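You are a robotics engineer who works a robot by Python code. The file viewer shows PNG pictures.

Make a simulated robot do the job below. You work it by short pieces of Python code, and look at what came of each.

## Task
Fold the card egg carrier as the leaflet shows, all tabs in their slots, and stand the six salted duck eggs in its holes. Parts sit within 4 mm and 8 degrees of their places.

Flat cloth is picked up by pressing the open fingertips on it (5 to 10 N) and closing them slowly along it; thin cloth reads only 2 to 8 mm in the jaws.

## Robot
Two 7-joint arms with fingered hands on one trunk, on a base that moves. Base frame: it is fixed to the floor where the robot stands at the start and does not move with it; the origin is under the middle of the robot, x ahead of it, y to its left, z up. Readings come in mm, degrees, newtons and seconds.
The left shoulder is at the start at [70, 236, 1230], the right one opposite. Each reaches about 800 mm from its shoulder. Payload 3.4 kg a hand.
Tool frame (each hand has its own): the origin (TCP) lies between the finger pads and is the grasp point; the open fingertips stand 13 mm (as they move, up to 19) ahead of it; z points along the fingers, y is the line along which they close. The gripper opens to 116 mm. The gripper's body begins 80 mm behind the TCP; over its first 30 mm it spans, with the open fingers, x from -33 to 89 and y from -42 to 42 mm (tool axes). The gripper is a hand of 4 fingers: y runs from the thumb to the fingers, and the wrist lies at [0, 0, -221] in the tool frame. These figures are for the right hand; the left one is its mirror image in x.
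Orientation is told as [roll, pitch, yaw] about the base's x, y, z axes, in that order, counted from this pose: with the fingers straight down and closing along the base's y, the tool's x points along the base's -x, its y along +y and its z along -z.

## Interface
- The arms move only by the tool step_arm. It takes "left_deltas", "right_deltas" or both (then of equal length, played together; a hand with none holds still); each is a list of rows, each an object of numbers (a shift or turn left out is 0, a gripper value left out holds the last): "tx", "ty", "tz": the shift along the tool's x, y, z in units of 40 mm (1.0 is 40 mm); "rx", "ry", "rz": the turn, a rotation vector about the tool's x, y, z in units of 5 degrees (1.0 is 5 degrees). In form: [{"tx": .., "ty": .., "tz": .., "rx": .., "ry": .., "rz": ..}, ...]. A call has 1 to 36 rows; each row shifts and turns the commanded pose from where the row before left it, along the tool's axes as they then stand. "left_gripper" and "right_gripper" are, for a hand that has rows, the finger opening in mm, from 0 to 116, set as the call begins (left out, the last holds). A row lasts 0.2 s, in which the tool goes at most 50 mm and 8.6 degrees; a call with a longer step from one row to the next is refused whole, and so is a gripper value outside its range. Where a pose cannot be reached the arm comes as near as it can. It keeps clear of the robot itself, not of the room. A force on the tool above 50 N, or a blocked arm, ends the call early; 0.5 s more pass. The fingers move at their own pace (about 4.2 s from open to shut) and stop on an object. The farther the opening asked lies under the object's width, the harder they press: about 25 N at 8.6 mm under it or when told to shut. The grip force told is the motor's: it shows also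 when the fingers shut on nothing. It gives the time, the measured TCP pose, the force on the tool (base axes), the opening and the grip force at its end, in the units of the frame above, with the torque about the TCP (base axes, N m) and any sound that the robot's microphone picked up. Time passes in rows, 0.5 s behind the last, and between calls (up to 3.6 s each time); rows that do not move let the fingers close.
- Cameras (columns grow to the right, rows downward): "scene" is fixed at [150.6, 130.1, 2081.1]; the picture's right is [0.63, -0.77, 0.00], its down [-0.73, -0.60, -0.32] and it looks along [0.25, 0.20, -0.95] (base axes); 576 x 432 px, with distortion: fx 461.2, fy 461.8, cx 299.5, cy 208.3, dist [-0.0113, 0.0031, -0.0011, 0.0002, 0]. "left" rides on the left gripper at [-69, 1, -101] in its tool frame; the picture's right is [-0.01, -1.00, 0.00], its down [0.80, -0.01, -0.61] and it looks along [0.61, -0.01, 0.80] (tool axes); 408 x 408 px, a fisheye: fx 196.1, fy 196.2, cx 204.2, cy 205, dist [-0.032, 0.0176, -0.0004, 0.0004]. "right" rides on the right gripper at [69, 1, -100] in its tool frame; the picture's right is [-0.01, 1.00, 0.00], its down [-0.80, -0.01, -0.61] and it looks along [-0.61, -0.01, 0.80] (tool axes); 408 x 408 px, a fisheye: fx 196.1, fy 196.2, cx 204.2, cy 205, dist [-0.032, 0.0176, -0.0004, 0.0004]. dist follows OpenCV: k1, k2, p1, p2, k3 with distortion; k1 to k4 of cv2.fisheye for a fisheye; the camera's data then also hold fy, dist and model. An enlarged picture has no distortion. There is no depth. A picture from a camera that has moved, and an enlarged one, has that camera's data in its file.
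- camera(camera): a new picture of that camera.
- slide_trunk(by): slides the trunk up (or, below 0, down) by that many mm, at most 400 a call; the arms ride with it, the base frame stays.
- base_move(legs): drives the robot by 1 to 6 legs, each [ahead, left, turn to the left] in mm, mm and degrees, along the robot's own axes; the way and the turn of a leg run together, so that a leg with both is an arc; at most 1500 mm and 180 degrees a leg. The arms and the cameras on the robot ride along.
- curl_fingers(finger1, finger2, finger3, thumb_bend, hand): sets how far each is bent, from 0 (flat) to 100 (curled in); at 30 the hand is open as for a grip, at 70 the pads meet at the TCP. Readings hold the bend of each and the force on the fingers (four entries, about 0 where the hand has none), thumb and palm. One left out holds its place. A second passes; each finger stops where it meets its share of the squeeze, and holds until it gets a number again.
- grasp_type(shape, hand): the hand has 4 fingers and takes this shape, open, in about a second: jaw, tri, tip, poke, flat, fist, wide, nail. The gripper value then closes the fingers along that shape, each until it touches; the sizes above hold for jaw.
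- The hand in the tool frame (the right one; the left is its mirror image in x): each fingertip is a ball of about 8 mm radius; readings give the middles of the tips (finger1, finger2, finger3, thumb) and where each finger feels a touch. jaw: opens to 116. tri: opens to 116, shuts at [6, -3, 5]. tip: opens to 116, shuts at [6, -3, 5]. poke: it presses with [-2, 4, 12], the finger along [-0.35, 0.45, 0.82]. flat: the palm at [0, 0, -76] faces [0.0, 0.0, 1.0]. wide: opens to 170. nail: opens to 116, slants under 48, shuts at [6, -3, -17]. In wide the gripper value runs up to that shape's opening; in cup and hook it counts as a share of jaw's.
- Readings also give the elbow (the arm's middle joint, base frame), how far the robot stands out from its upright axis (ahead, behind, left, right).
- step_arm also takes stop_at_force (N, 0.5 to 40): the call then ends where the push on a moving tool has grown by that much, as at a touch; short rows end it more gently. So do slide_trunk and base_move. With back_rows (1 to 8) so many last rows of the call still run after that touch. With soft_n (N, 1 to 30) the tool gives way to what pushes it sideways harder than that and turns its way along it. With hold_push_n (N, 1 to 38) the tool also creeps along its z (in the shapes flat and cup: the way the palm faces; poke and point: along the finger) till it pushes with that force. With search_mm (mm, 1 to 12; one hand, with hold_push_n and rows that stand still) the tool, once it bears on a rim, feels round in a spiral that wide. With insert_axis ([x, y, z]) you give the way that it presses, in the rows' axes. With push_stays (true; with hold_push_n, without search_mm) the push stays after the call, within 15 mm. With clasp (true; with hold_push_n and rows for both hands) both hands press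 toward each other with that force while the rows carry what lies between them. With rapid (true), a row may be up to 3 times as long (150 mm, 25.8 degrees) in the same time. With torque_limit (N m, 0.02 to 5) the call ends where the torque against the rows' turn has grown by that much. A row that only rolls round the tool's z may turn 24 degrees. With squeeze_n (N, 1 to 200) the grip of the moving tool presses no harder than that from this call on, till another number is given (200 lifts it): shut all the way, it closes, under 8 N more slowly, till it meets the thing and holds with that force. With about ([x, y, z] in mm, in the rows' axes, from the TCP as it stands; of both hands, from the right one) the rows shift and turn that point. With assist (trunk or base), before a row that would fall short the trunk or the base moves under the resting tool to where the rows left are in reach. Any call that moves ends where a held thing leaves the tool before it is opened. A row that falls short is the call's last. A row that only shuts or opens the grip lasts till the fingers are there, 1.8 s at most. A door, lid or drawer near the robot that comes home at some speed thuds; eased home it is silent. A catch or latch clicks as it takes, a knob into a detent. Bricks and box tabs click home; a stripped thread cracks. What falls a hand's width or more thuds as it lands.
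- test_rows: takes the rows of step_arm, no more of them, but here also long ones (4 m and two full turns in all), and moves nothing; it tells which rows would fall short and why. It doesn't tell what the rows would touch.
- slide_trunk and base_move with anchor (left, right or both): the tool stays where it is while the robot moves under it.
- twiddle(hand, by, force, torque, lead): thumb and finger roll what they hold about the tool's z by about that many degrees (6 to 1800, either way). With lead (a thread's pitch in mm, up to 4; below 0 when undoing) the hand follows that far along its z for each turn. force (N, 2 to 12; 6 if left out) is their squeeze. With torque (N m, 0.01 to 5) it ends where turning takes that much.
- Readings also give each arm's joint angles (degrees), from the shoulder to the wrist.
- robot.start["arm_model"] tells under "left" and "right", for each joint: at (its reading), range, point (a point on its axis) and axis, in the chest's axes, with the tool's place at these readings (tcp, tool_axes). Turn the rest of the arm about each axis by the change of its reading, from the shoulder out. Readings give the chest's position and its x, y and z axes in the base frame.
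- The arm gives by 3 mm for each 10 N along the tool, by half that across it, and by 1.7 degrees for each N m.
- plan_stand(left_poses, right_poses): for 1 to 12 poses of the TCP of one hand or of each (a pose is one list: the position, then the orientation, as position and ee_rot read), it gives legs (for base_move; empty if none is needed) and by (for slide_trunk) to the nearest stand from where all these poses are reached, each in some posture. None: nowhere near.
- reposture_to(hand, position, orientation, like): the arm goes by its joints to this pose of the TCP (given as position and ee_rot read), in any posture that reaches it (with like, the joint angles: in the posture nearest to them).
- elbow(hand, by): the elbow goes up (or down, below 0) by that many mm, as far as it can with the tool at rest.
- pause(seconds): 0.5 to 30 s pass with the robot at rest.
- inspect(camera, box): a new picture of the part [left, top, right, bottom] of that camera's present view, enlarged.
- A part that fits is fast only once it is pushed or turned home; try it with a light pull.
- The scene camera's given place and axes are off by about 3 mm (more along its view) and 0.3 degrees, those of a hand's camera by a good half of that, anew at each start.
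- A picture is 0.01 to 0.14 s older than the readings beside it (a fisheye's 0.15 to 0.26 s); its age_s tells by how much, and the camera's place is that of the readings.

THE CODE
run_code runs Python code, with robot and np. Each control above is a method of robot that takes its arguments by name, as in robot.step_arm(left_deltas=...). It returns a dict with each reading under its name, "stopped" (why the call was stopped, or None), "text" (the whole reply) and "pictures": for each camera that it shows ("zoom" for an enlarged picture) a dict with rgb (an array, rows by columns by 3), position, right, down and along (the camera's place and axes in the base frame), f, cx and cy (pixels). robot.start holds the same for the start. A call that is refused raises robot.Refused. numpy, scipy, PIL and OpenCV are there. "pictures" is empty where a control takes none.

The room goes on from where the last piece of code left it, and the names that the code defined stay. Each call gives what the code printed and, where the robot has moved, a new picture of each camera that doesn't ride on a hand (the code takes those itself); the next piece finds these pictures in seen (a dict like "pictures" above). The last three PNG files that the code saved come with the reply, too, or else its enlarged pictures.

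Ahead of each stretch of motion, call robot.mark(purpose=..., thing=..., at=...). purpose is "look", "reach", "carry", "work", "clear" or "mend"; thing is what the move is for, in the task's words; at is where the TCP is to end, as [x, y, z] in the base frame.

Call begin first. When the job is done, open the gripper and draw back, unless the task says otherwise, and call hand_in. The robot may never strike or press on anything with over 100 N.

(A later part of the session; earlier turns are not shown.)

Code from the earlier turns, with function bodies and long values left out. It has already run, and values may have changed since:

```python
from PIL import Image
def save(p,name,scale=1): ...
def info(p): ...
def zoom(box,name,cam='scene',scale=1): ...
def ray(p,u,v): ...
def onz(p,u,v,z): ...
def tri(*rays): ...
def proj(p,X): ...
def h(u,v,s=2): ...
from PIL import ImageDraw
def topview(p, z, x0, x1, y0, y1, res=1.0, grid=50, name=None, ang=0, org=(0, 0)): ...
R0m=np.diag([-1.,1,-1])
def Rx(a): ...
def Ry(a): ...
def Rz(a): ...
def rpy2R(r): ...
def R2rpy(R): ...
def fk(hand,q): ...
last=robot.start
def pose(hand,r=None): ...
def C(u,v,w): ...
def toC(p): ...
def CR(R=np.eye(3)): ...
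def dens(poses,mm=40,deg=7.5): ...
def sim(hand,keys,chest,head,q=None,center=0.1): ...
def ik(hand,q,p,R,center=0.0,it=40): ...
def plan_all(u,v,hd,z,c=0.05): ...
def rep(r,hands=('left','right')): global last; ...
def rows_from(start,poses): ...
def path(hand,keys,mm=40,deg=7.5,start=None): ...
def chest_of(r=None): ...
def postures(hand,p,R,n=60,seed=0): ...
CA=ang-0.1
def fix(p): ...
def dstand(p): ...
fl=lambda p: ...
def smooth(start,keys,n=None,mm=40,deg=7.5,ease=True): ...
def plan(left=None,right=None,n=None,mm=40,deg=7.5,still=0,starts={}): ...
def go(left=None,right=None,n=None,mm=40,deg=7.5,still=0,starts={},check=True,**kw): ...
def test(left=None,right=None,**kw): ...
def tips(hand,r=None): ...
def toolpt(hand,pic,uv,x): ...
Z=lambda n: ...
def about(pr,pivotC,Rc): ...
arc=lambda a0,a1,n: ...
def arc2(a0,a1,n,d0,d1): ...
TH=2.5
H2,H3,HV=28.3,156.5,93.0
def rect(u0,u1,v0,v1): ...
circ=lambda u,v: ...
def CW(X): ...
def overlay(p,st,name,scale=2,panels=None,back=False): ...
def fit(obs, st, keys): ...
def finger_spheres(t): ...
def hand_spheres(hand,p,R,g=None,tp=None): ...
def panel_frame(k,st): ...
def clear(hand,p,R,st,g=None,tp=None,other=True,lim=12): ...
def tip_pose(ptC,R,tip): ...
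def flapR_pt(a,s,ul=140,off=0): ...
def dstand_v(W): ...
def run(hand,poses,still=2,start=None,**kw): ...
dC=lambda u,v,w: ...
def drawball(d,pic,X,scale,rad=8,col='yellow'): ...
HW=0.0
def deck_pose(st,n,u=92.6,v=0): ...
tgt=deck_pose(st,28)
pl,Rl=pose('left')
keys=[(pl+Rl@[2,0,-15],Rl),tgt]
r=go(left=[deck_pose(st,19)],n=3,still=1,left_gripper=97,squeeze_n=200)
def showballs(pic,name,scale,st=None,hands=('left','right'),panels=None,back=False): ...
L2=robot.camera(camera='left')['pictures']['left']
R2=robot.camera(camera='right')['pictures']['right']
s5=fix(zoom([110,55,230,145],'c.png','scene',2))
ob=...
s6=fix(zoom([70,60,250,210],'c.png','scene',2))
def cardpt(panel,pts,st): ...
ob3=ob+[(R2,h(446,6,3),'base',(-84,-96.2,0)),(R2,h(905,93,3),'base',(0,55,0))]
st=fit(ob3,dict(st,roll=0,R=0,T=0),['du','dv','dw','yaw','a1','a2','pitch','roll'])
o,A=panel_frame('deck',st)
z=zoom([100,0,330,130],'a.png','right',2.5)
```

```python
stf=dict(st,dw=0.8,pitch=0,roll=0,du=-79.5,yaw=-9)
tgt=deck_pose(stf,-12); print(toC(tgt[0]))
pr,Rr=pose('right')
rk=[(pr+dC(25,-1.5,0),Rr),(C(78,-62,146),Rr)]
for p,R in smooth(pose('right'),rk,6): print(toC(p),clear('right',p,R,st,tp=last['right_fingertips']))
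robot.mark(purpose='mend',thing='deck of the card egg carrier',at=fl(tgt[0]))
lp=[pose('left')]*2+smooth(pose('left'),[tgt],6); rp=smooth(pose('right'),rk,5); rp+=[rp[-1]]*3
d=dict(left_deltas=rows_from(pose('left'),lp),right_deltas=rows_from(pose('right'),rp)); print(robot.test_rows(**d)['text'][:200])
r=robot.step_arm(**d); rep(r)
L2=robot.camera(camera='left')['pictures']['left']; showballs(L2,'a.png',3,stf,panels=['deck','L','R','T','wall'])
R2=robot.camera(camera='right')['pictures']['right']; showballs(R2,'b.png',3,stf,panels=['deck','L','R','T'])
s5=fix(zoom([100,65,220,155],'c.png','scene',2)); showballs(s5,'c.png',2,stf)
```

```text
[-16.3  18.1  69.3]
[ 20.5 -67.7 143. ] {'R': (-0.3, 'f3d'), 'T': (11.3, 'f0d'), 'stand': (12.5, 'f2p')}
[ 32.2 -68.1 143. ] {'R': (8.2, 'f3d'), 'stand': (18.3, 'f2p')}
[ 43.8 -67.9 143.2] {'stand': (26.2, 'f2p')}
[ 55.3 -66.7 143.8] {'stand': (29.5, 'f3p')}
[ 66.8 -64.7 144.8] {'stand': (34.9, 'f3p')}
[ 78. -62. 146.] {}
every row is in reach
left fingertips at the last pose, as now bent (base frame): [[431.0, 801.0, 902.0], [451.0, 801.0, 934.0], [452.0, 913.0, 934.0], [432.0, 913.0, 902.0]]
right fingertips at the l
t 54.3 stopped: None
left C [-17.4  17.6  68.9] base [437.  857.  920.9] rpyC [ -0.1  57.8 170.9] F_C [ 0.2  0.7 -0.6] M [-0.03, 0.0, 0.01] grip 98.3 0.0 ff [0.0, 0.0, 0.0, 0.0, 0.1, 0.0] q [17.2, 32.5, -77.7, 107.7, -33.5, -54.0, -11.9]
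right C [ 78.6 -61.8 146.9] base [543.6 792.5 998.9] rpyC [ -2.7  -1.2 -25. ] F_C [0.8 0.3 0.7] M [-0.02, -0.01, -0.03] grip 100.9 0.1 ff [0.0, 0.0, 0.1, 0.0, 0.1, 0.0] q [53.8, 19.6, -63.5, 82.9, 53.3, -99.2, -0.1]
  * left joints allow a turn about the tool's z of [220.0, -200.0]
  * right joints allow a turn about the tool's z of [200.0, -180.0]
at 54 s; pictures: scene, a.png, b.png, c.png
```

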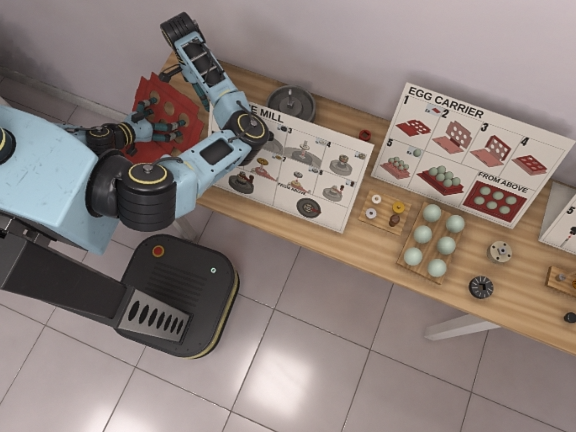

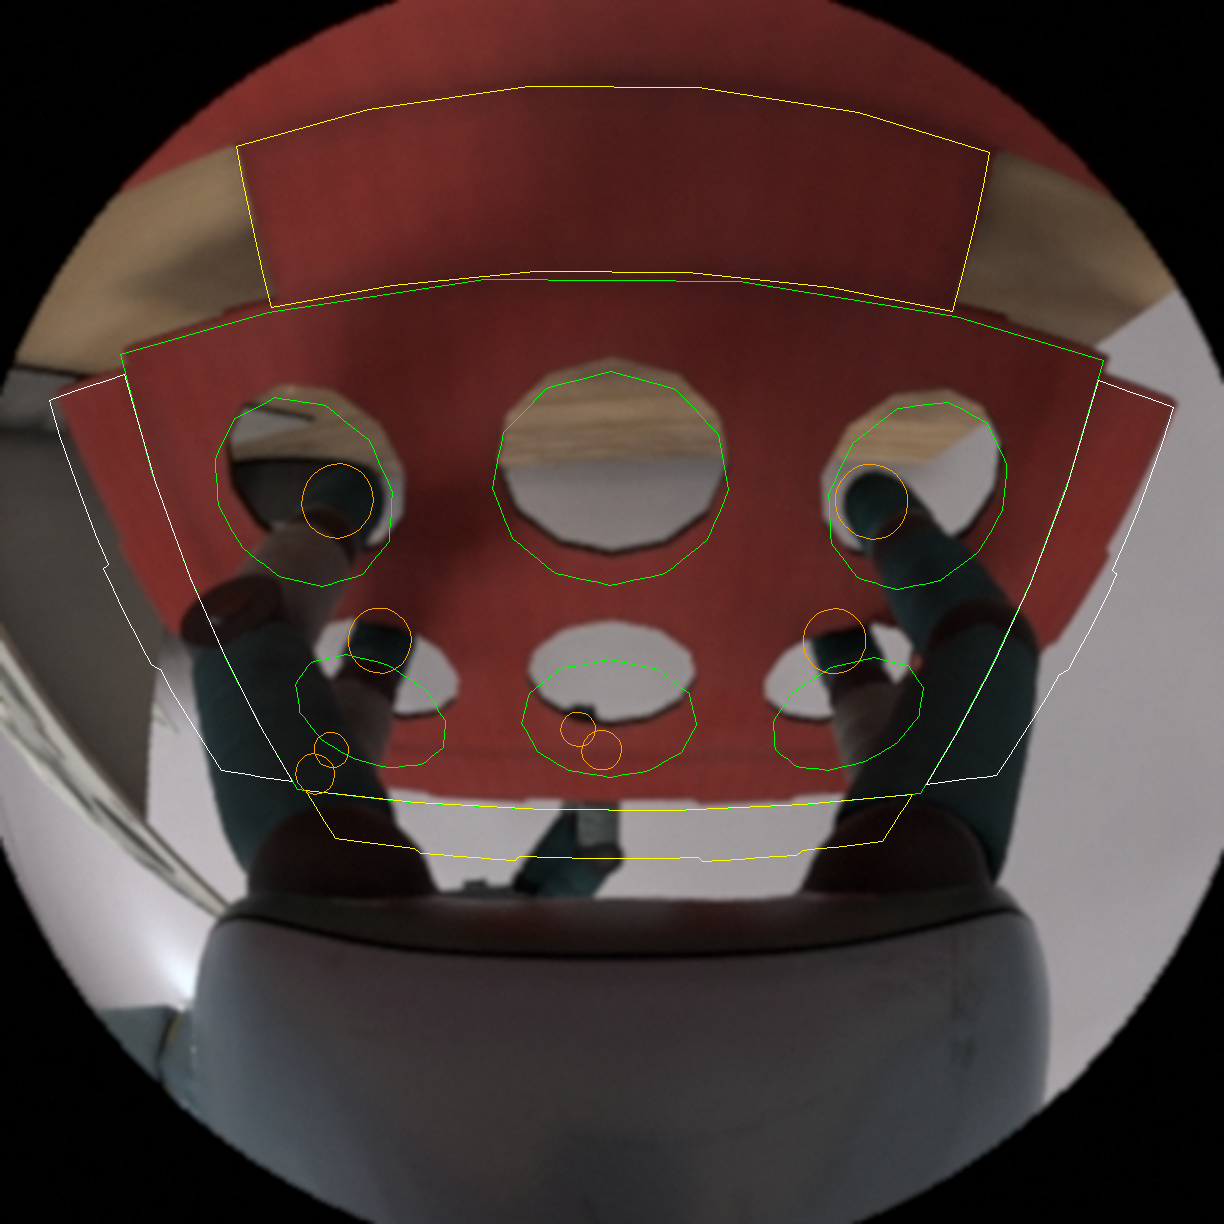

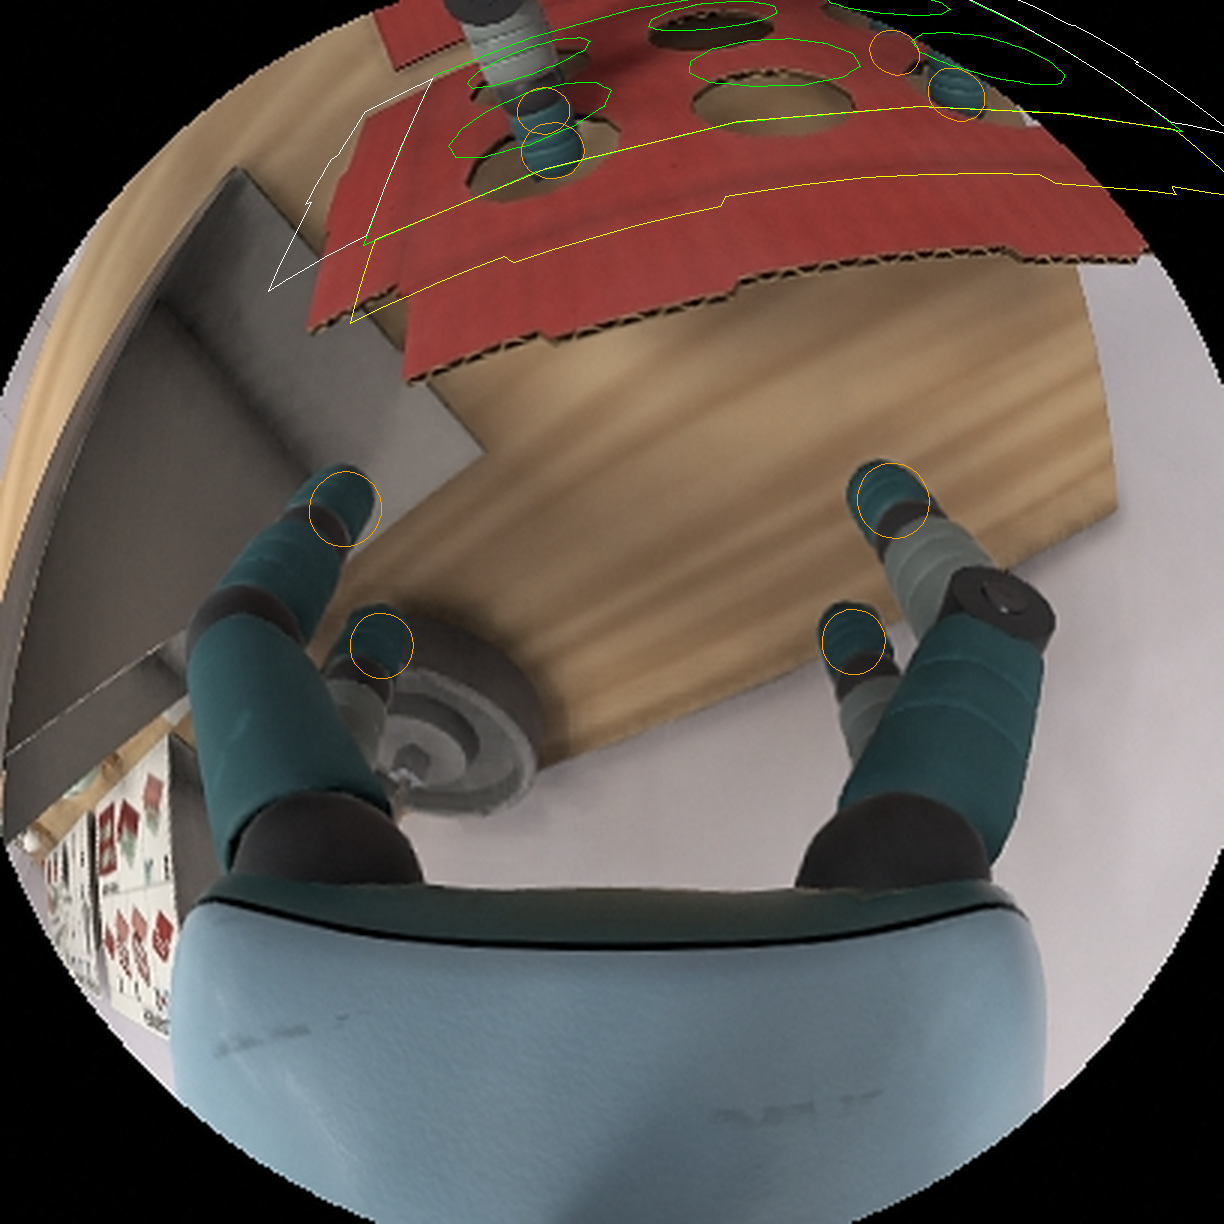

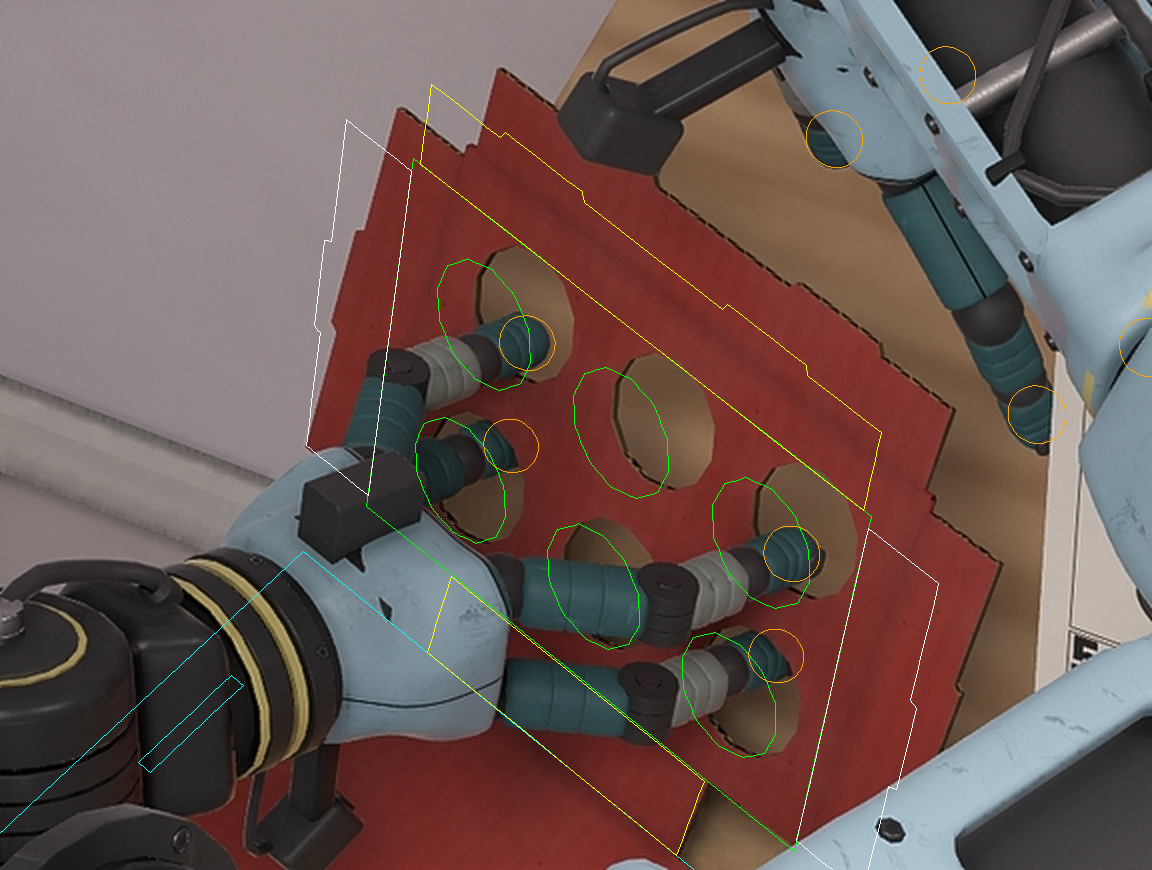

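```python
ob=[(s5,h(397,108),'L',(152.2,120.7,0)),(s5,h(498,69),'T',(183.7,90,0)),(s5,h(306,441),'L',(33.3,120.7,0)),(s5,h(951,411),'T',(183.7,-90,0)),(s5,h(998,565),'R',(152.2,-120.7,0)),(s5,h(678,853),'base',(0,-55,0)),
 (R2,h(397,68,3),'base',(0,-111,0)),(R2,h(307,331,3),'R',(152.2,-120.7,0)),(R2,h(403,379,3),'T',(183.7,-90,0)),
 (L2,h(955,305,3),'wall',(H2,55,0)),(L2,h(277,300,3),'wall',(H2,-55,0)),(L2,h(57,393,3),'R',(33.3,-120.7,0)),(L2,h(1176,401,3),'L',(33.3,120.7,0)),(L2,h(612,358,3),'deck',(44.2,0,0)),(L2,h(612,621,3),'deck',(101.6,0,0)),(L2,h(996,150,3),'base',(0,55,0)),(L2,h(236,145,3),'base',(0,-55,0))]
st=fit(ob,stf,['du','dv','dw','yaw','a1','a2'])
o,A=panel_frame('deck',st); print((CW(tips('left'))-o)@A)
```

```text
{'du': -79.4, 'dv': 28.1, 'dw': 0.4, 'yaw': -9.2, 'a1': 45.6, 'a2': 3.5} res mm [ 0.4  0.4 -0.6  0.8  1.6  1.2 -3.3  1.4 -4.   1.  -0.4  0.9 -0.  -0.5  2.4  1.3  3.3  3.  -0.8  0.8 -0.7  0.8 -1.2  0.8 -1.9  0.7 -0.1  1.  -0.6 -0.4 -1.2
  0.2  0.3 -0.1]
[[ 75.2 -58.2  -9.1]
 [112.6 -56.4  -2.7]
 [112.5  55.4  -3.3]
 [ 74.7  55.3  -9. ]]
at 54 s; pictures: none, as the robot has not moved
```

```python
st['a2']=2.5
tgt=deck_pose(st,-13,u=93)
r=go(left=[tgt],n=4)
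r=robot.step_arm(left_deltas=Z(6),left_gripper=70,squeeze_n=25); rep(r,['left']); print(r['left_fingertips'])
L2=robot.camera(camera='left')['pictures']['left']; showballs(L2,'a.png',3,st,panels=['deck','L','R','T','wall'])
s5=fix(zoom([100,65,220,155],'c.png','scene',2)); showballs(s5,'c.png',2,st)
```

```text
t 55.6 stopped: None
left C [-7.6 16.9 58.4] base [446.8 857.7 910.4] rpyC [  0.2  48.2 171.2] F_C [ 0.2 -0.3 -0.6] M [-0.03, 0.0, 0.0] grip 98.3 0.0 ff [0.0, 0.0, 0.0, 0.1, 0.1, 0.0] q [22.4, 30.2, -76.8, 106.9, -15.6, -57.9, -21.8]
  * left joints allow a turn about the tool's z of [210.0, -170.0]
t 57.5 stopped: None
left C [-7.5 16.7 58.8] base [446.9 857.5 910.8] rpyC [  0.2  48.2 171.2] F_C [0.1 0.2 0.9] M [-0.01, -0.01, -0.01] grip 78.5 25.4 ff [24.8, 25.9, 22.0, 0.0, 23.6, 0.0] q [22.4, 30.2, -76.8, 106.9, -15.6, -57.9, -21.8]
  * left_mean force [-0.12, -0.08, 0.11]
  * left_touch [[-15.1, 43.9, 1.2], [15.2, 44.0, 4.0], [14.2, -42.6, 4.1], [-17.0, -42.2, 0.0]]
  * right_mean force [-0.01, 0.05, 0.08]
  * left joints allow a turn about the tool's z of [210.0, -170.0]
[[-19.0, 45.3, 6.0], [18.9, 47.0, 5.9], [19.2, -46.0, 5.7], [-21.9, -44.7, 5.1]]
at 58 s; pictures: scene, a.png, c.png
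```

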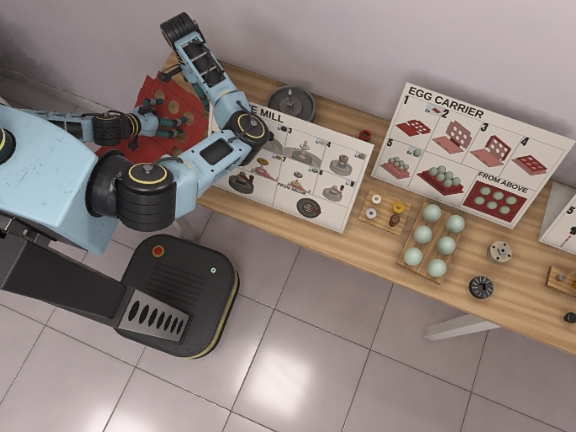

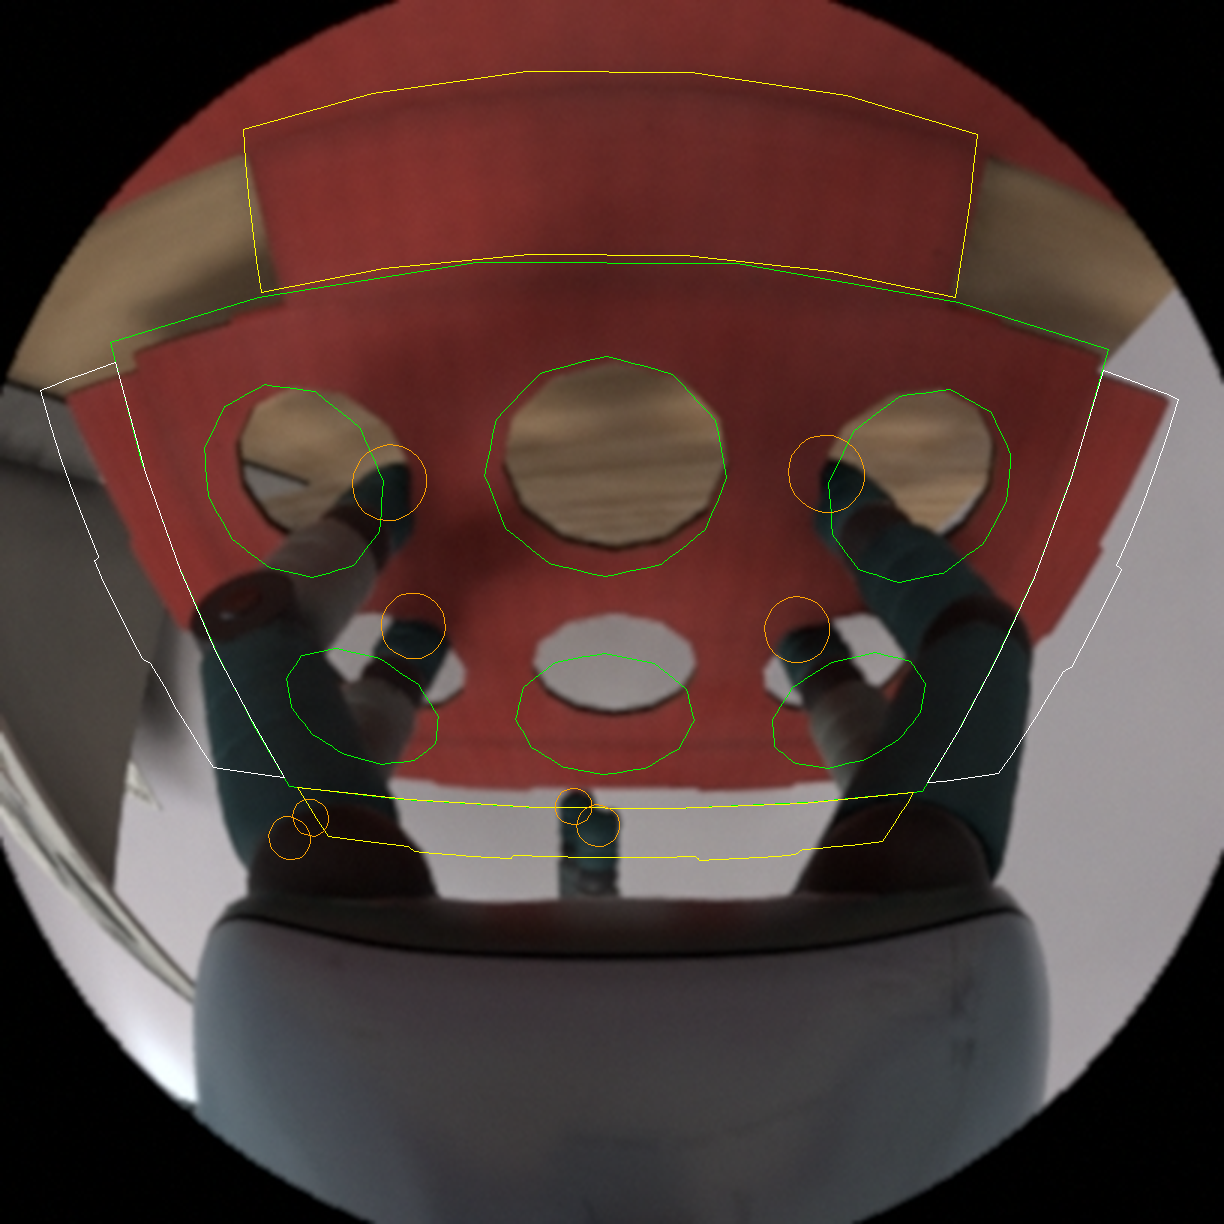

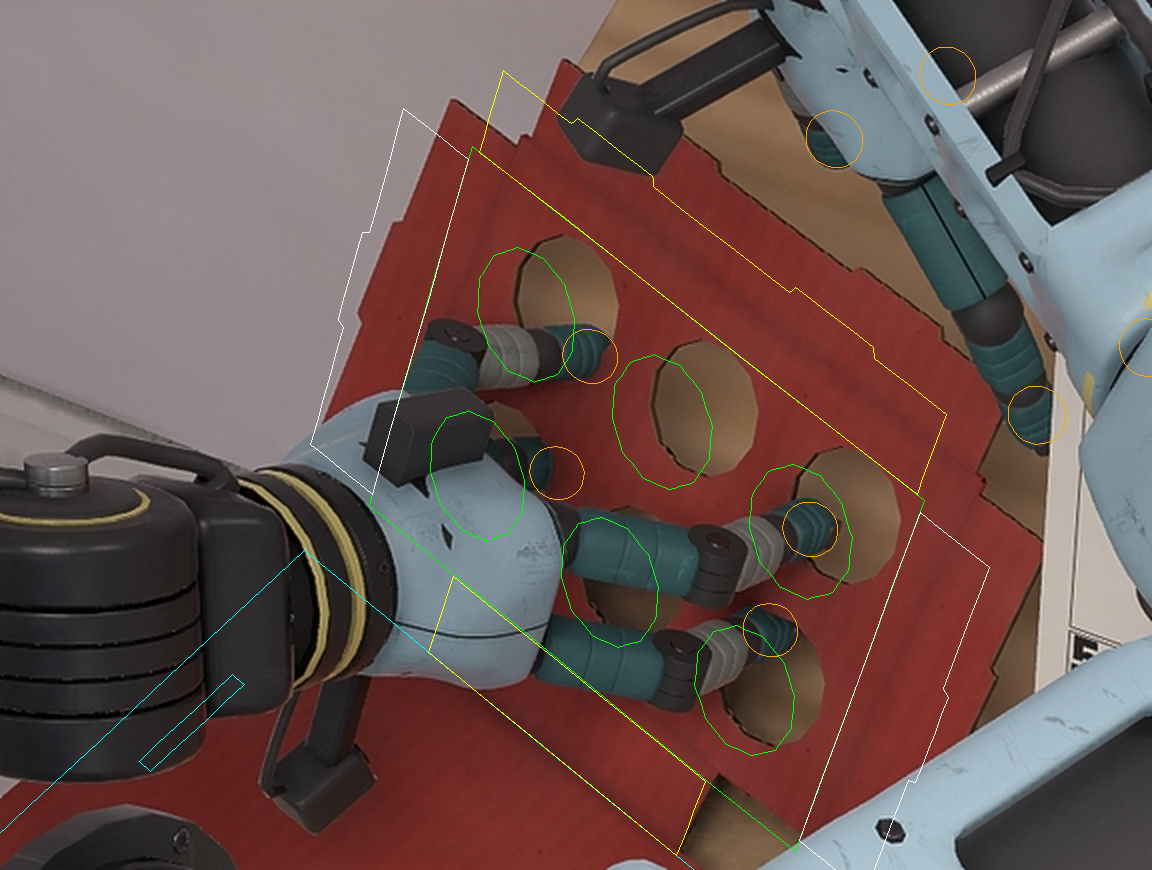

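```python
ob=[(s5,h(450,100),'L',(152.2,120.7,0)),(s5,h(562,59),'T',(183.7,90,0)),(s5,h(718,774),'wall',(H2,-55,0)),(s5,h(681,851),'base',(0,-55,0)),(s5,h(523,136),'deck',(H3,93,0)),(s5,h(984,481),'deck',(H3,-93,0)),
 (L2,h(952,303,3),'wall',(H2,55,0)),(L2,h(285,301,3),'wall',(H2,-55,0)),(L2,h(68,394,3),'R',(33.3,-120.7,0)),(L2,h(1169,399,3),'L',(33.3,120.7,0)),(L2,h(614,360,3),'deck',(44.2,0,0)),(L2,h(614,613,3),'deck',(101.6,0,0)),(L2,h(987,156,3),'base',(0,55,0)),(L2,h(243,153,3),'base',(0,-55,0))]
st=fit(ob,st,['du','dv','dw','yaw','a1','a2','roll'])
o,A=panel_frame('deck',st); print((CW(tips('left'))-o)@A)
s6=fix(zoom([80,90,210,200],'c.png','scene',2)); showballs(s6,'c.png',2,st)
R2=robot.camera(camera='right')['pictures']['right']; showballs(R2,'b.png',2.5,st)
```

```text
{'du': -78.6, 'dv': 28.0, 'dw': 3.9, 'yaw': -7.9, 'a1': 33.6, 'a2': 5.7, 'roll': 0.5} res mm [ 0.5  0.   0.3  0.6  0.4 -1.3 -0.7 -1.3 -0.2  0.2 -1.1 -0.8 -0.9  0.5 -0.6  0.3 -0.  -0.9  0.6  0.6 -0.6  0.  -0.6 -0.3 -0.1 -1.3 -0.  -0.6]
[[ 72.4 -46.3  -8.1]
 [109.8 -48.1  -2.1]
 [110.7  44.8  -3.8]
 [ 70.   43.7  -9.6]]
at 58 s; pictures: c.png, b.png
```

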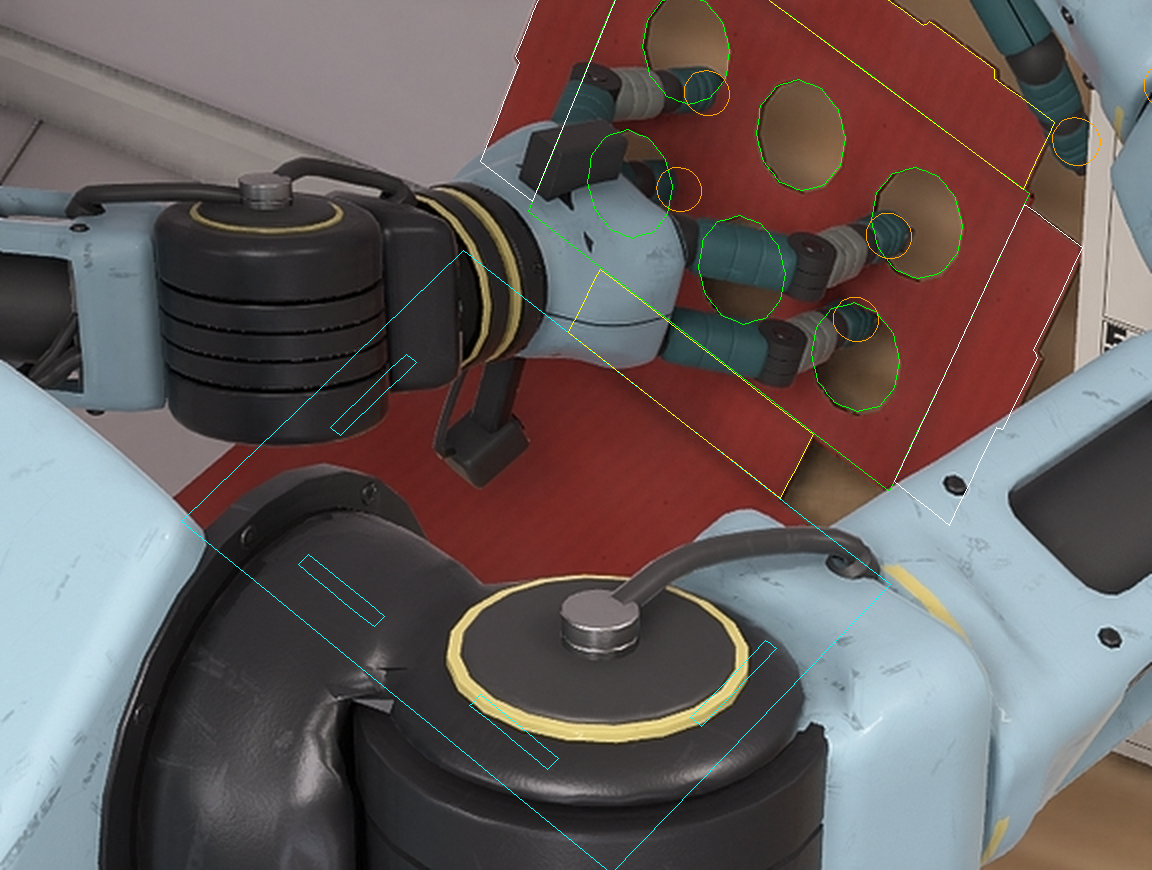

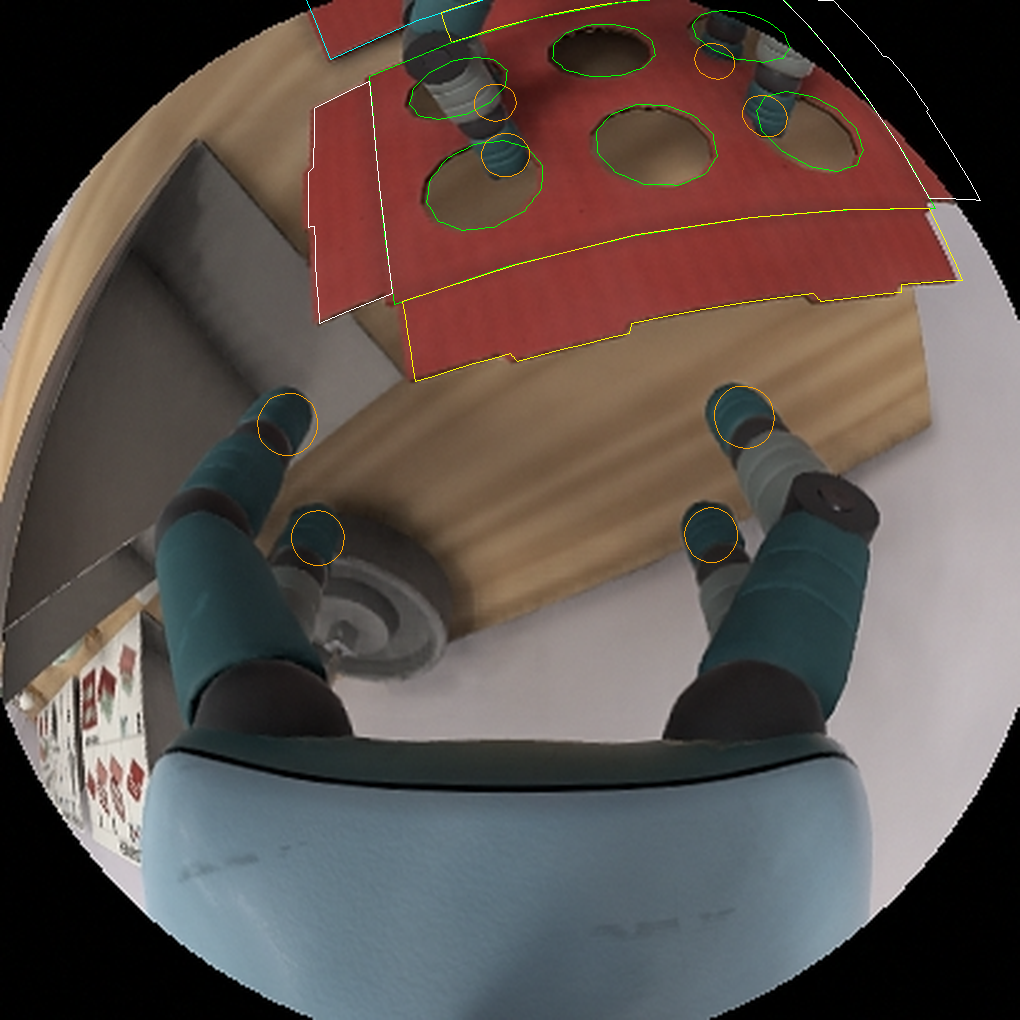

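```python
o,A=panel_frame('deck',st); pl,Rl=pose('left'); REL=(A.T@(pl-o),A.T@Rl); print(REL[0])
def left_for(s):
    o,A=panel_frame('deck',s); return (o+A@REL[0],A@REL[1])
stA=dict(st,du=-12,dv=14,dw=1.2,yaw=2,a1=68,a2=9,roll=0,pitch=0)
def mix(a,b,t,t2=None):
    s={k:a.get(k,0)+(b.get(k,0)-a.get(k,0))*t for k in b}
    if t2 is not None:
        for k in('a1','a2'): s[k]=a[k]+(b[k]-a[k])*t2
    return s
seq=[mix(st,stA,t,min(1,t*1.1)) for t in np.linspace(0,1,9)[1:]]
o,A=panel_frame('deck',stA)
Rb=CR(Rz(2)@Ry(15)); pb=o+A@[147,0,-TH-8-2]-Rb@[19,0,5]
rp=smooth(pose('right'),[(pb+dC(22,-25,4),CR(Rz(-8)@Ry(10))),(pb,Rb)],8)
for s,(p,R) in zip(seq,rp):
    lp_=left_for(s); print(toC(lp_[0]),{k:v for k,v in clear('left',*lp_,s,tp=last['left_fingertips'],other=None).items() if k!='deck'},toC(p),clear('right',p,R,s,100,other=(*lp_,78)))
d=dict(left_deltas=rows_from(pose('left'),[left_for(s) for s in seq])+Z(2),right_deltas=rows_from(pose('right'),rp)+Z(2)); print(robot.test_rows(**d)['text'][:300])
```

```text
[90.6 -1.  -0.2]
[-4.1 17.1 64.6] {} [ 79.9 -50.4 146.8] {}
[-1.2 17.3 69.9] {} [ 80.6 -39.4 146.4] {'T': (5.3, 'f3tip')}
[ 1.2 17.4 74.6] {} [ 80.8 -29.1 145.8] {'T': (-3.8, 'f3d')}
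[ 3.1 17.2 78.8] {'table': (32.2, 'cam')} [ 80.3 -19.3 145.1] {'deck': (10.3, 'f3tip'), 'T': (-4.2, 'f3d')}
[ 4.6 16.8 82.5] {'table': (25.0, 'cam')} [ 79.3 -10.1 144.3] {'deck': (11.5, 'f3tip'), 'T': (3.0, 'f3d')}
[ 5.7 16.1 85.5] {'table': (17.4, 'cam')} [ 75.8  -1.1 143.3] {'T': (9.4, 'f3d')}
[ 6.6 15.1 87.8] {'base': (6.3, 'cam'), 'table': (9.6, 'cam')} [ 67.5   7.8 141.9] {'other': (34.1, 'f0tip')}
[12.8 13.9 88.1] {'base': (4.3, 'cam'), 'table': (7.2, 'cam')} [ 57.1  16.4 140.2] {'deck': (2.0, 'f0tip'), 'T': (1.9, 'f0d'), 'other': (23.6, 'f0tip')}
every row is in reach
left fingertips at the last pose, as now bent (base frame): [[480.0, 813.0, 922.0], [482.0, 813.0, 959.0], [467.0, 904.0, 960.0], [464.0, 903.0, 920.0]]
right fingertips at the last pose, as now bent (base frame): [[480.0, 919.0, 991.0], [517.0, 926.0, 982.0], [538.0, 811.0, 98
at 58 s; pictures: scene
```

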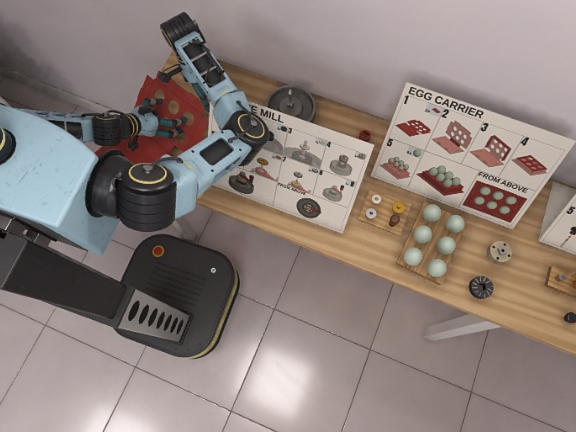

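```python
stA=dict(st,du=-14,dv=14,dw=1.5,yaw=2,a1=67,a2=9,roll=0,pitch=0)
seq=[mix(st,stA,t**1.3,min(1,t*1.35)) for t in np.linspace(0,1,9)[1:]]
o,A=panel_frame('deck',stA)
Rb=CR(Rz(2)@Ry(16)); pb=o+A@[147,0,-TH-8-3]-Rb@[19,0,5]
rp=smooth(pose('right'),[(pb+dC(22,-25,4),CR(Rz(-8)@Ry(10))),(pb,Rb)],8)
ok=True
for s,(p,R) in zip(seq,rp):
    lp_=left_for(s); c_=clear('right',p,R,s,100,other=(*lp_,78)); print(c_); ok&=all(v[0]>2 for v in c_.values())
if ok:
    robot.mark(purpose='mend',thing='card egg carrier, back onto the table with the wall upright',at=fl(left_for(stA)[0]))
    r=robot.step_arm(left_deltas=rows_from(pose('left'),[left_for(s) for s in seq])+Z(3),right_deltas=rows_from(pose('right'),rp)+Z(3)); rep(r)
    st=stA
    L2=robot.camera(camera='left')['pictures']['left']; showballs(L2,'a.png',3,st,panels=['deck','L','R','T','wall'])
    R2=robot.camera(camera='right')['pictures']['right']; showballs(R2,'b.png',3,st,panels=['deck','L','R','T'],back=True)
    s5=fix(zoom([100,55,220,145],'c.png','scene',2)); showballs(s5,'c.png',2,st)
```

```text
{}
{'T': (2.7, 'f3tip')}
{'T': (6.8, 'f3d')}
{}
{}
{}
{}
{'deck': (3.0, 'f3tip'), 'T': (2.9, 'f3d'), 'other': (23.9, 'f0tip')}
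t 61.1 stopped: None
left C [10.1 14.1 89.2] base [464.7 857.5 941.2] rpyC [ -2.4  84.7 178.4] F_C [-0.5  0.1  0.4] M [-0.02, 0.02, 0.03] grip 78.4 24.2 ff [25.3, 26.8, 25.9, 0.0, 25.2, 0.0] q [12.8, 20.4, -78.5, 86.6, -77.5, -61.4, 19.7]
right C [ 58.2  15.7 137.5] base [512.  866.2 989.5] rpyC [-0.3 15.8  1.8] F_C [ 0.4 -0.2  0. ] M [-0.03, 0.01, -0.01] grip 100.9 0.2 ff [0.5, 0.0, 0.0, 0.0, 0.0, 0.0] q [60.4, 0.3, -63.7, 51.5, 64.0, -98.7, -34.7]
  * left_mean force [-0.28, 0.0, 0.14]
  * left_touch [[-14.9, 42.0, 0.2], [14.8, 43.4, 3.9], [15.5, -43.2, 4.2], [-16.2, -42.8, -0.7]]
  * right_mean force [0.21, 0.0, 0.05]
  * right_touch [[26.8, 55.9, -24.8], None, None, None]
  * left joints allow a turn about the tool's z of [200.0, -150.0]
  * right joints allow a turn about the tool's z of [220.0, -130.0]
at 61 s; pictures: scene, a.png, b.png, c.png
```

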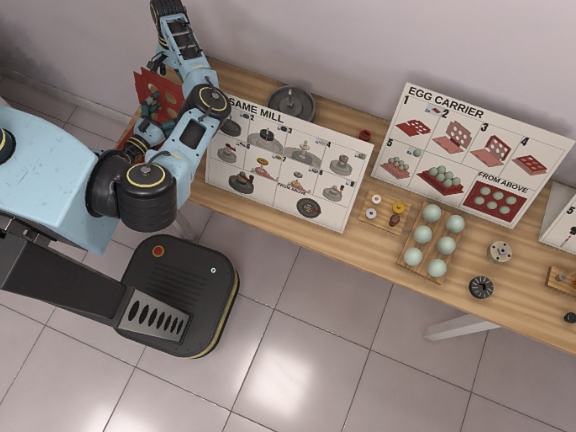

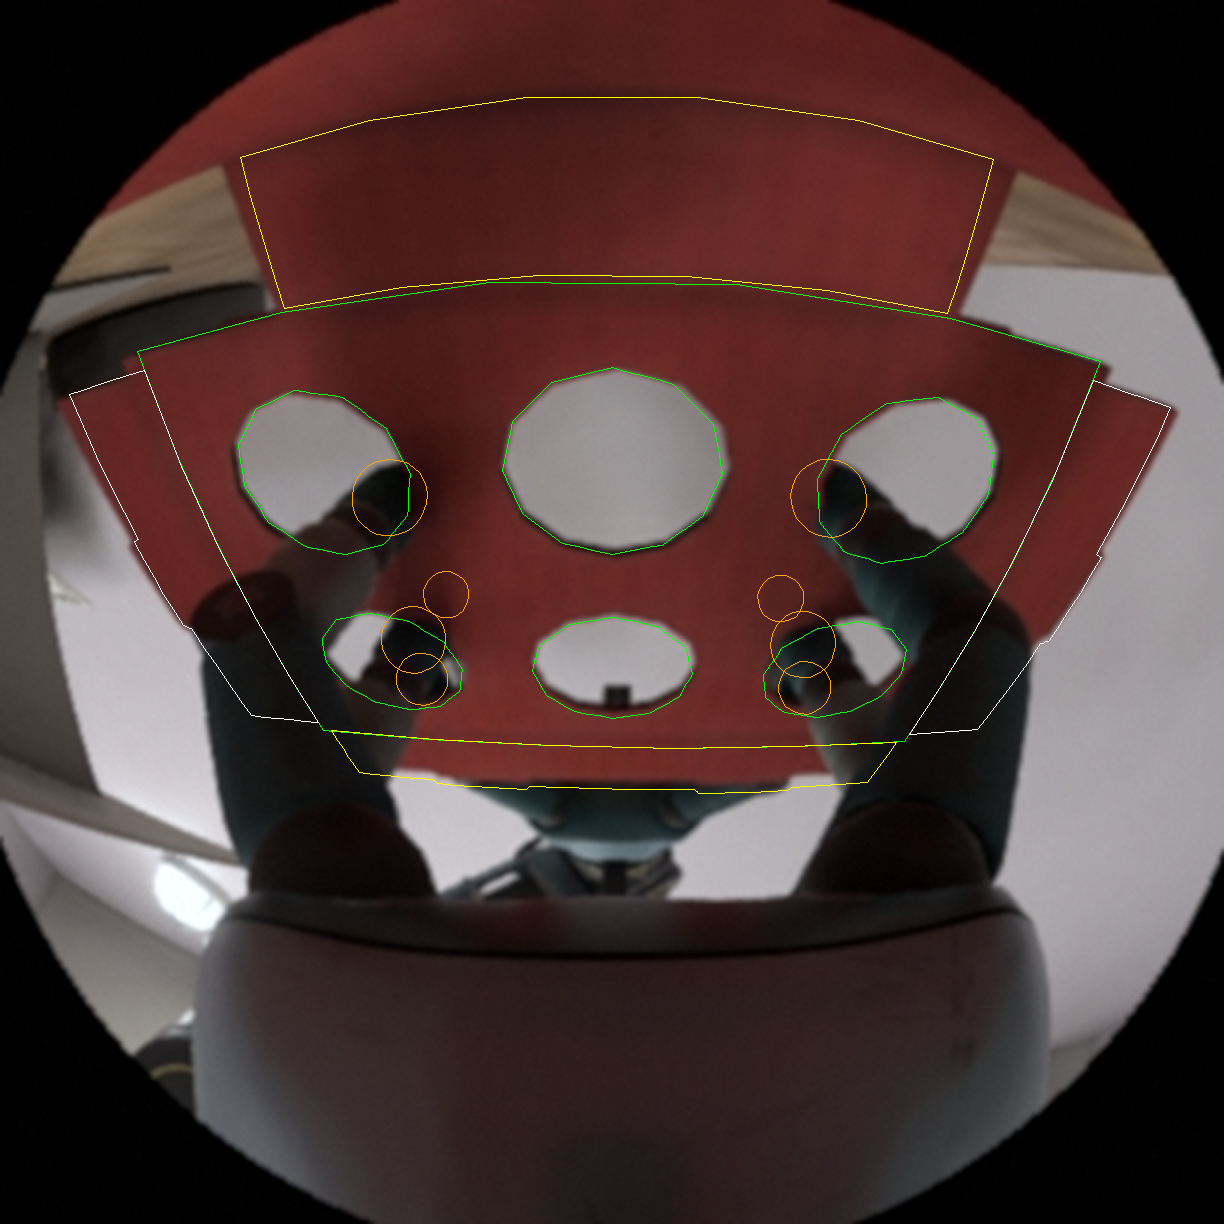

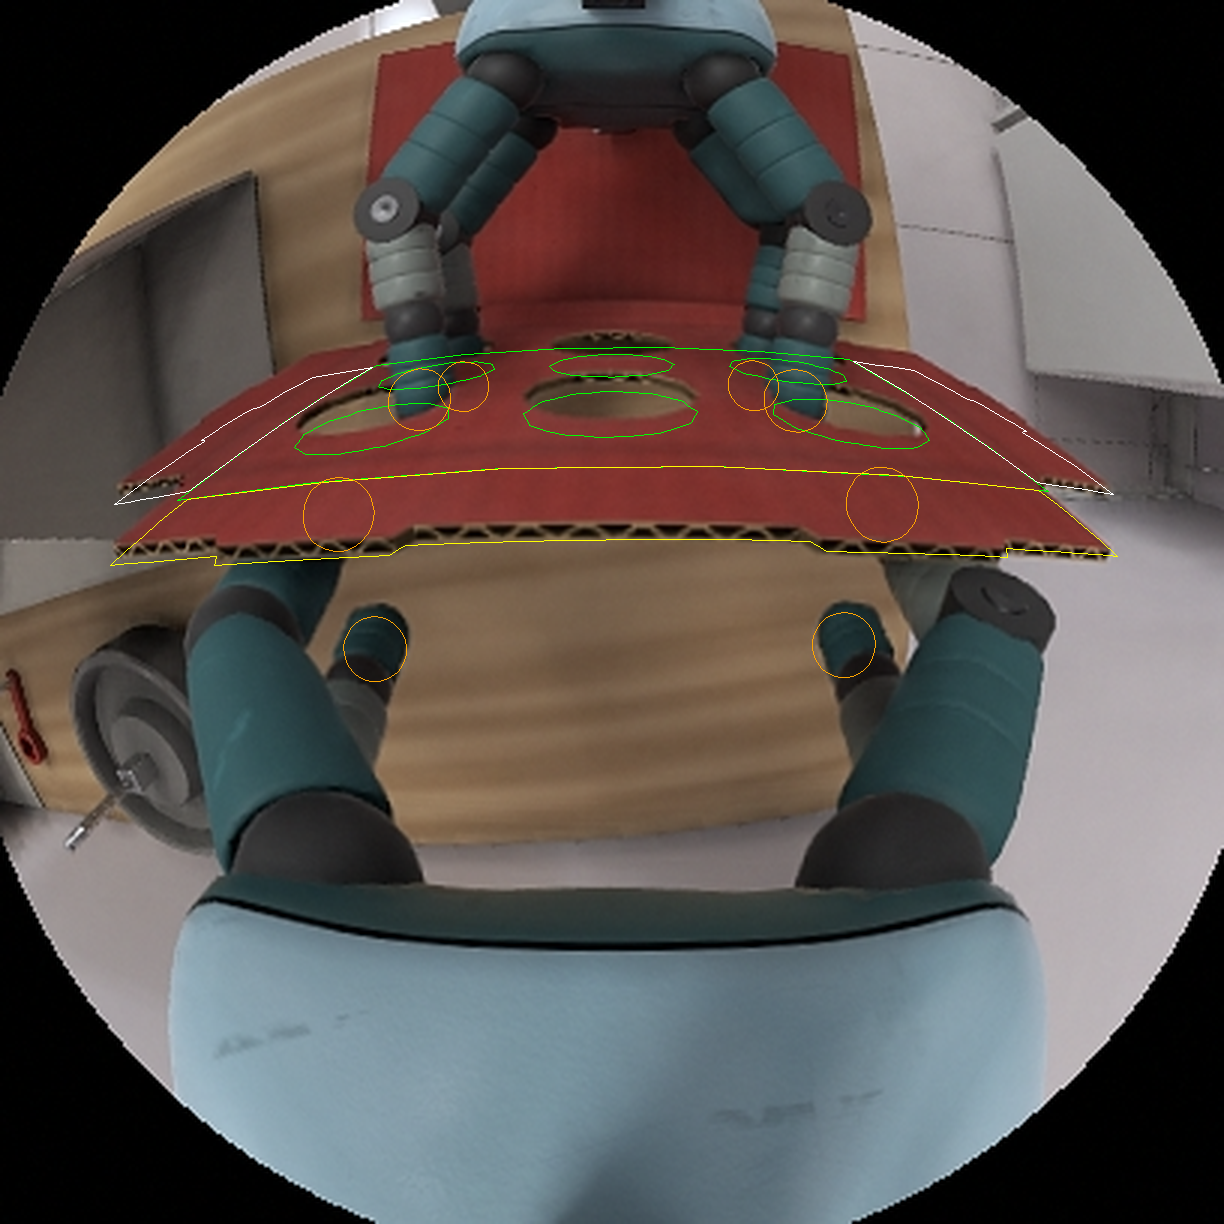

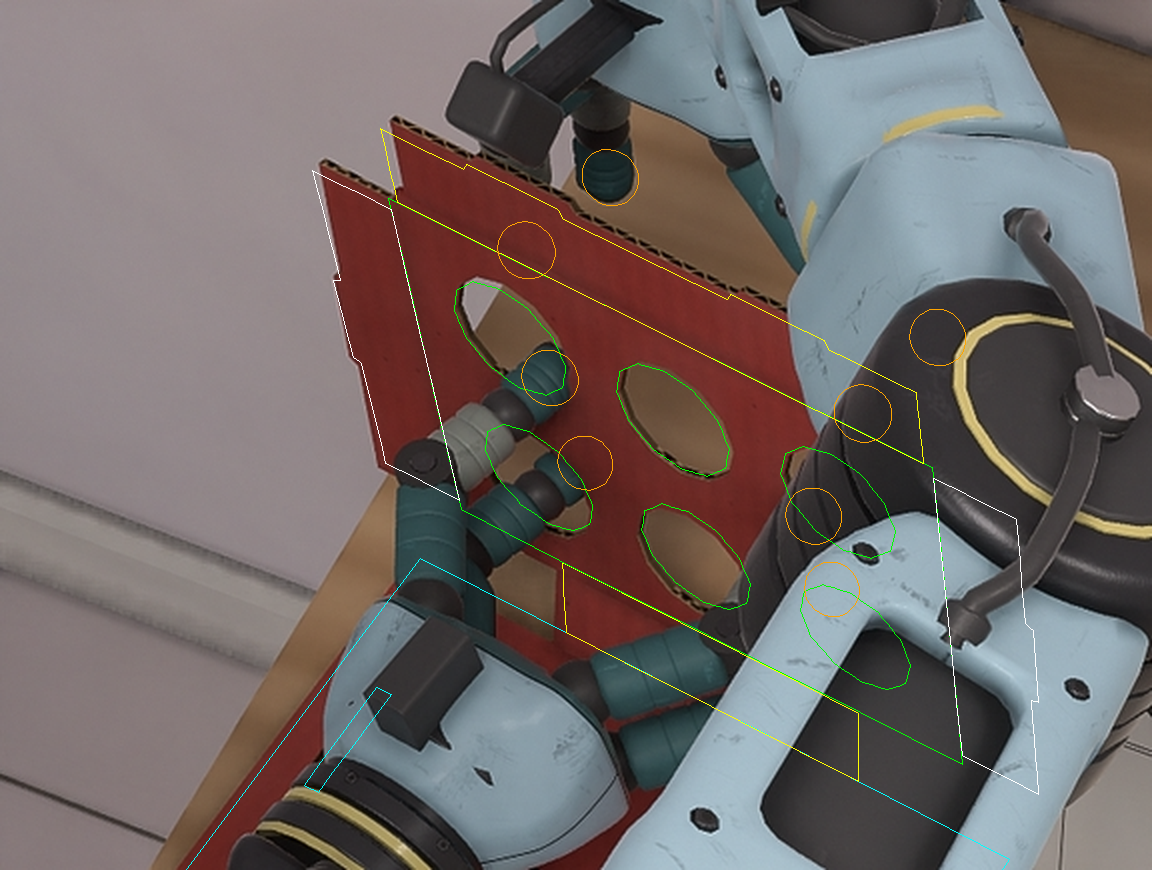

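```python
pr,Rr=pose('right'); tipw=pr+Rr@[19,0,5]
ps=[]
for dd,pt in [(2,15.5),(3,15),(7,14),(11,13),(15,12),(20,11)]:
    R=CR(Rz(2)@Ry(pt)); ps.append((tipw+Rz(CA+2)@[-dd,0,dd*0.2]-R@[19,0,5],R))
robot.mark(purpose='mend',thing='deck of the card egg carrier, seated on the left fingers',at=fl(ps[-1][0]))
r=robot.step_arm(left_deltas=Z(7),right_deltas=rows_from(pose('right'),ps)+Z(1),squeeze_n=4); rep(r)
r=robot.step_arm(left_deltas=Z(3),left_gripper=65,squeeze_n=25); rep(r); print(r['left_fingertips'])
L2=robot.camera(camera='left')['pictures']['left']; showballs(L2,'a.png',3)
R2=robot.camera(camera='right')['pictures']['right']; showballs(R2,'b.png',3)
s5=fix(zoom([100,55,220,145],'c.png','scene',2)); showballs(s5,'c.png',2)
```

```text
t 63.1 stopped: None
left C [ 8.2 13.1 89.5] base [463.  856.3 941.5] rpyC [  -0.7   84.8 -179.9] F_C [-4.3 -0.2  2.7] M [-0.06, -0.03, -0.01] grip 84.1 4.2 ff [1.3, 3.4, 2.9, 0.0, 2.5, 0.0] q [12.6, 20.4, -78.5, 86.7, -77.7, -61.5, 19.9]
right C [ 37.1  14.3 143.8] base [491.4 861.7 995.8] rpyC [ 0.6 11.1  2.1] F_C [ 4.6 -0.5  0.2] M [0.07, 0.01, 0.0] grip 97.9 0.1 ff [2.2, 0.0, 0.0, 0.1, 2.3, 0.0] q [56.5, 6.1, -64.4, 67.7, 61.4, -98.8, -26.6]
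  * left_touch [[-13.8, 44.1, 1.0], [13.6, 46.2, -2.3], [13.3, -46.0, -1.8], [-14.6, -44.9, -1.6]]
  * right_touch [[24.7, 58.9, 5.0], None, None, [24.6, -57.9, 4.7]]
  * left joints allow a turn about the tool's z of [200.0, -150.0]
  * right joints allow a turn about the tool's z of [220.0, -150.0]
t 64.5 stopped: None
left C [11.  12.9 88.9] base [465.8 856.5 940.9] rpyC [ -2.7  84.9 177.9] F_C [-1.9  0.5  2. ] M [-0.01, -0.01, -0.1] grip 75.1 24.8 ff [26.0, 27.9, 25.6, 0.1, 24.4, 0.0] q [12.8, 20.6, -78.6, 86.8, -77.7, -61.3, 19.9]
right C [ 36.7  14.2 144. ] base [491.  861.5 996. ] rpyC [ 0.5 11.2  2.1] F_C [2.9 0.3 0.8] M [0.03, 0.0, -0.04] grip 100.6 0.0 ff [1.4, 0.1, 0.0, 0.0, 1.5, 0.1] q [56.6, 6.1, -64.5, 67.7, 61.4, -98.9, -26.6]
  * left_mean force [-3.39, -0.6, 2.41]
  * left_touch [[-14.8, 42.6, -1.0], [14.8, 44.5, -0.9], [15.2, -44.1, -3.1], [-15.7, -42.5, -3.2]]
  * right_mean force [3.28, 1.11, 0.7]
  * right_touch [[25.7, 58.0, 5.2], None, None, [25.2, -57.6, 6.1]]
  * left joints allow a turn about the tool's z of [200.0, -150.0]
[[-18.9, 45.5, 4.8], [18.7, 47.2, 5.3], [18.3, -46.6, 4.5], [-20.0, -43.6, 4.9]]
at 65 s; pictures: scene, a.png, b.png, c.png
```

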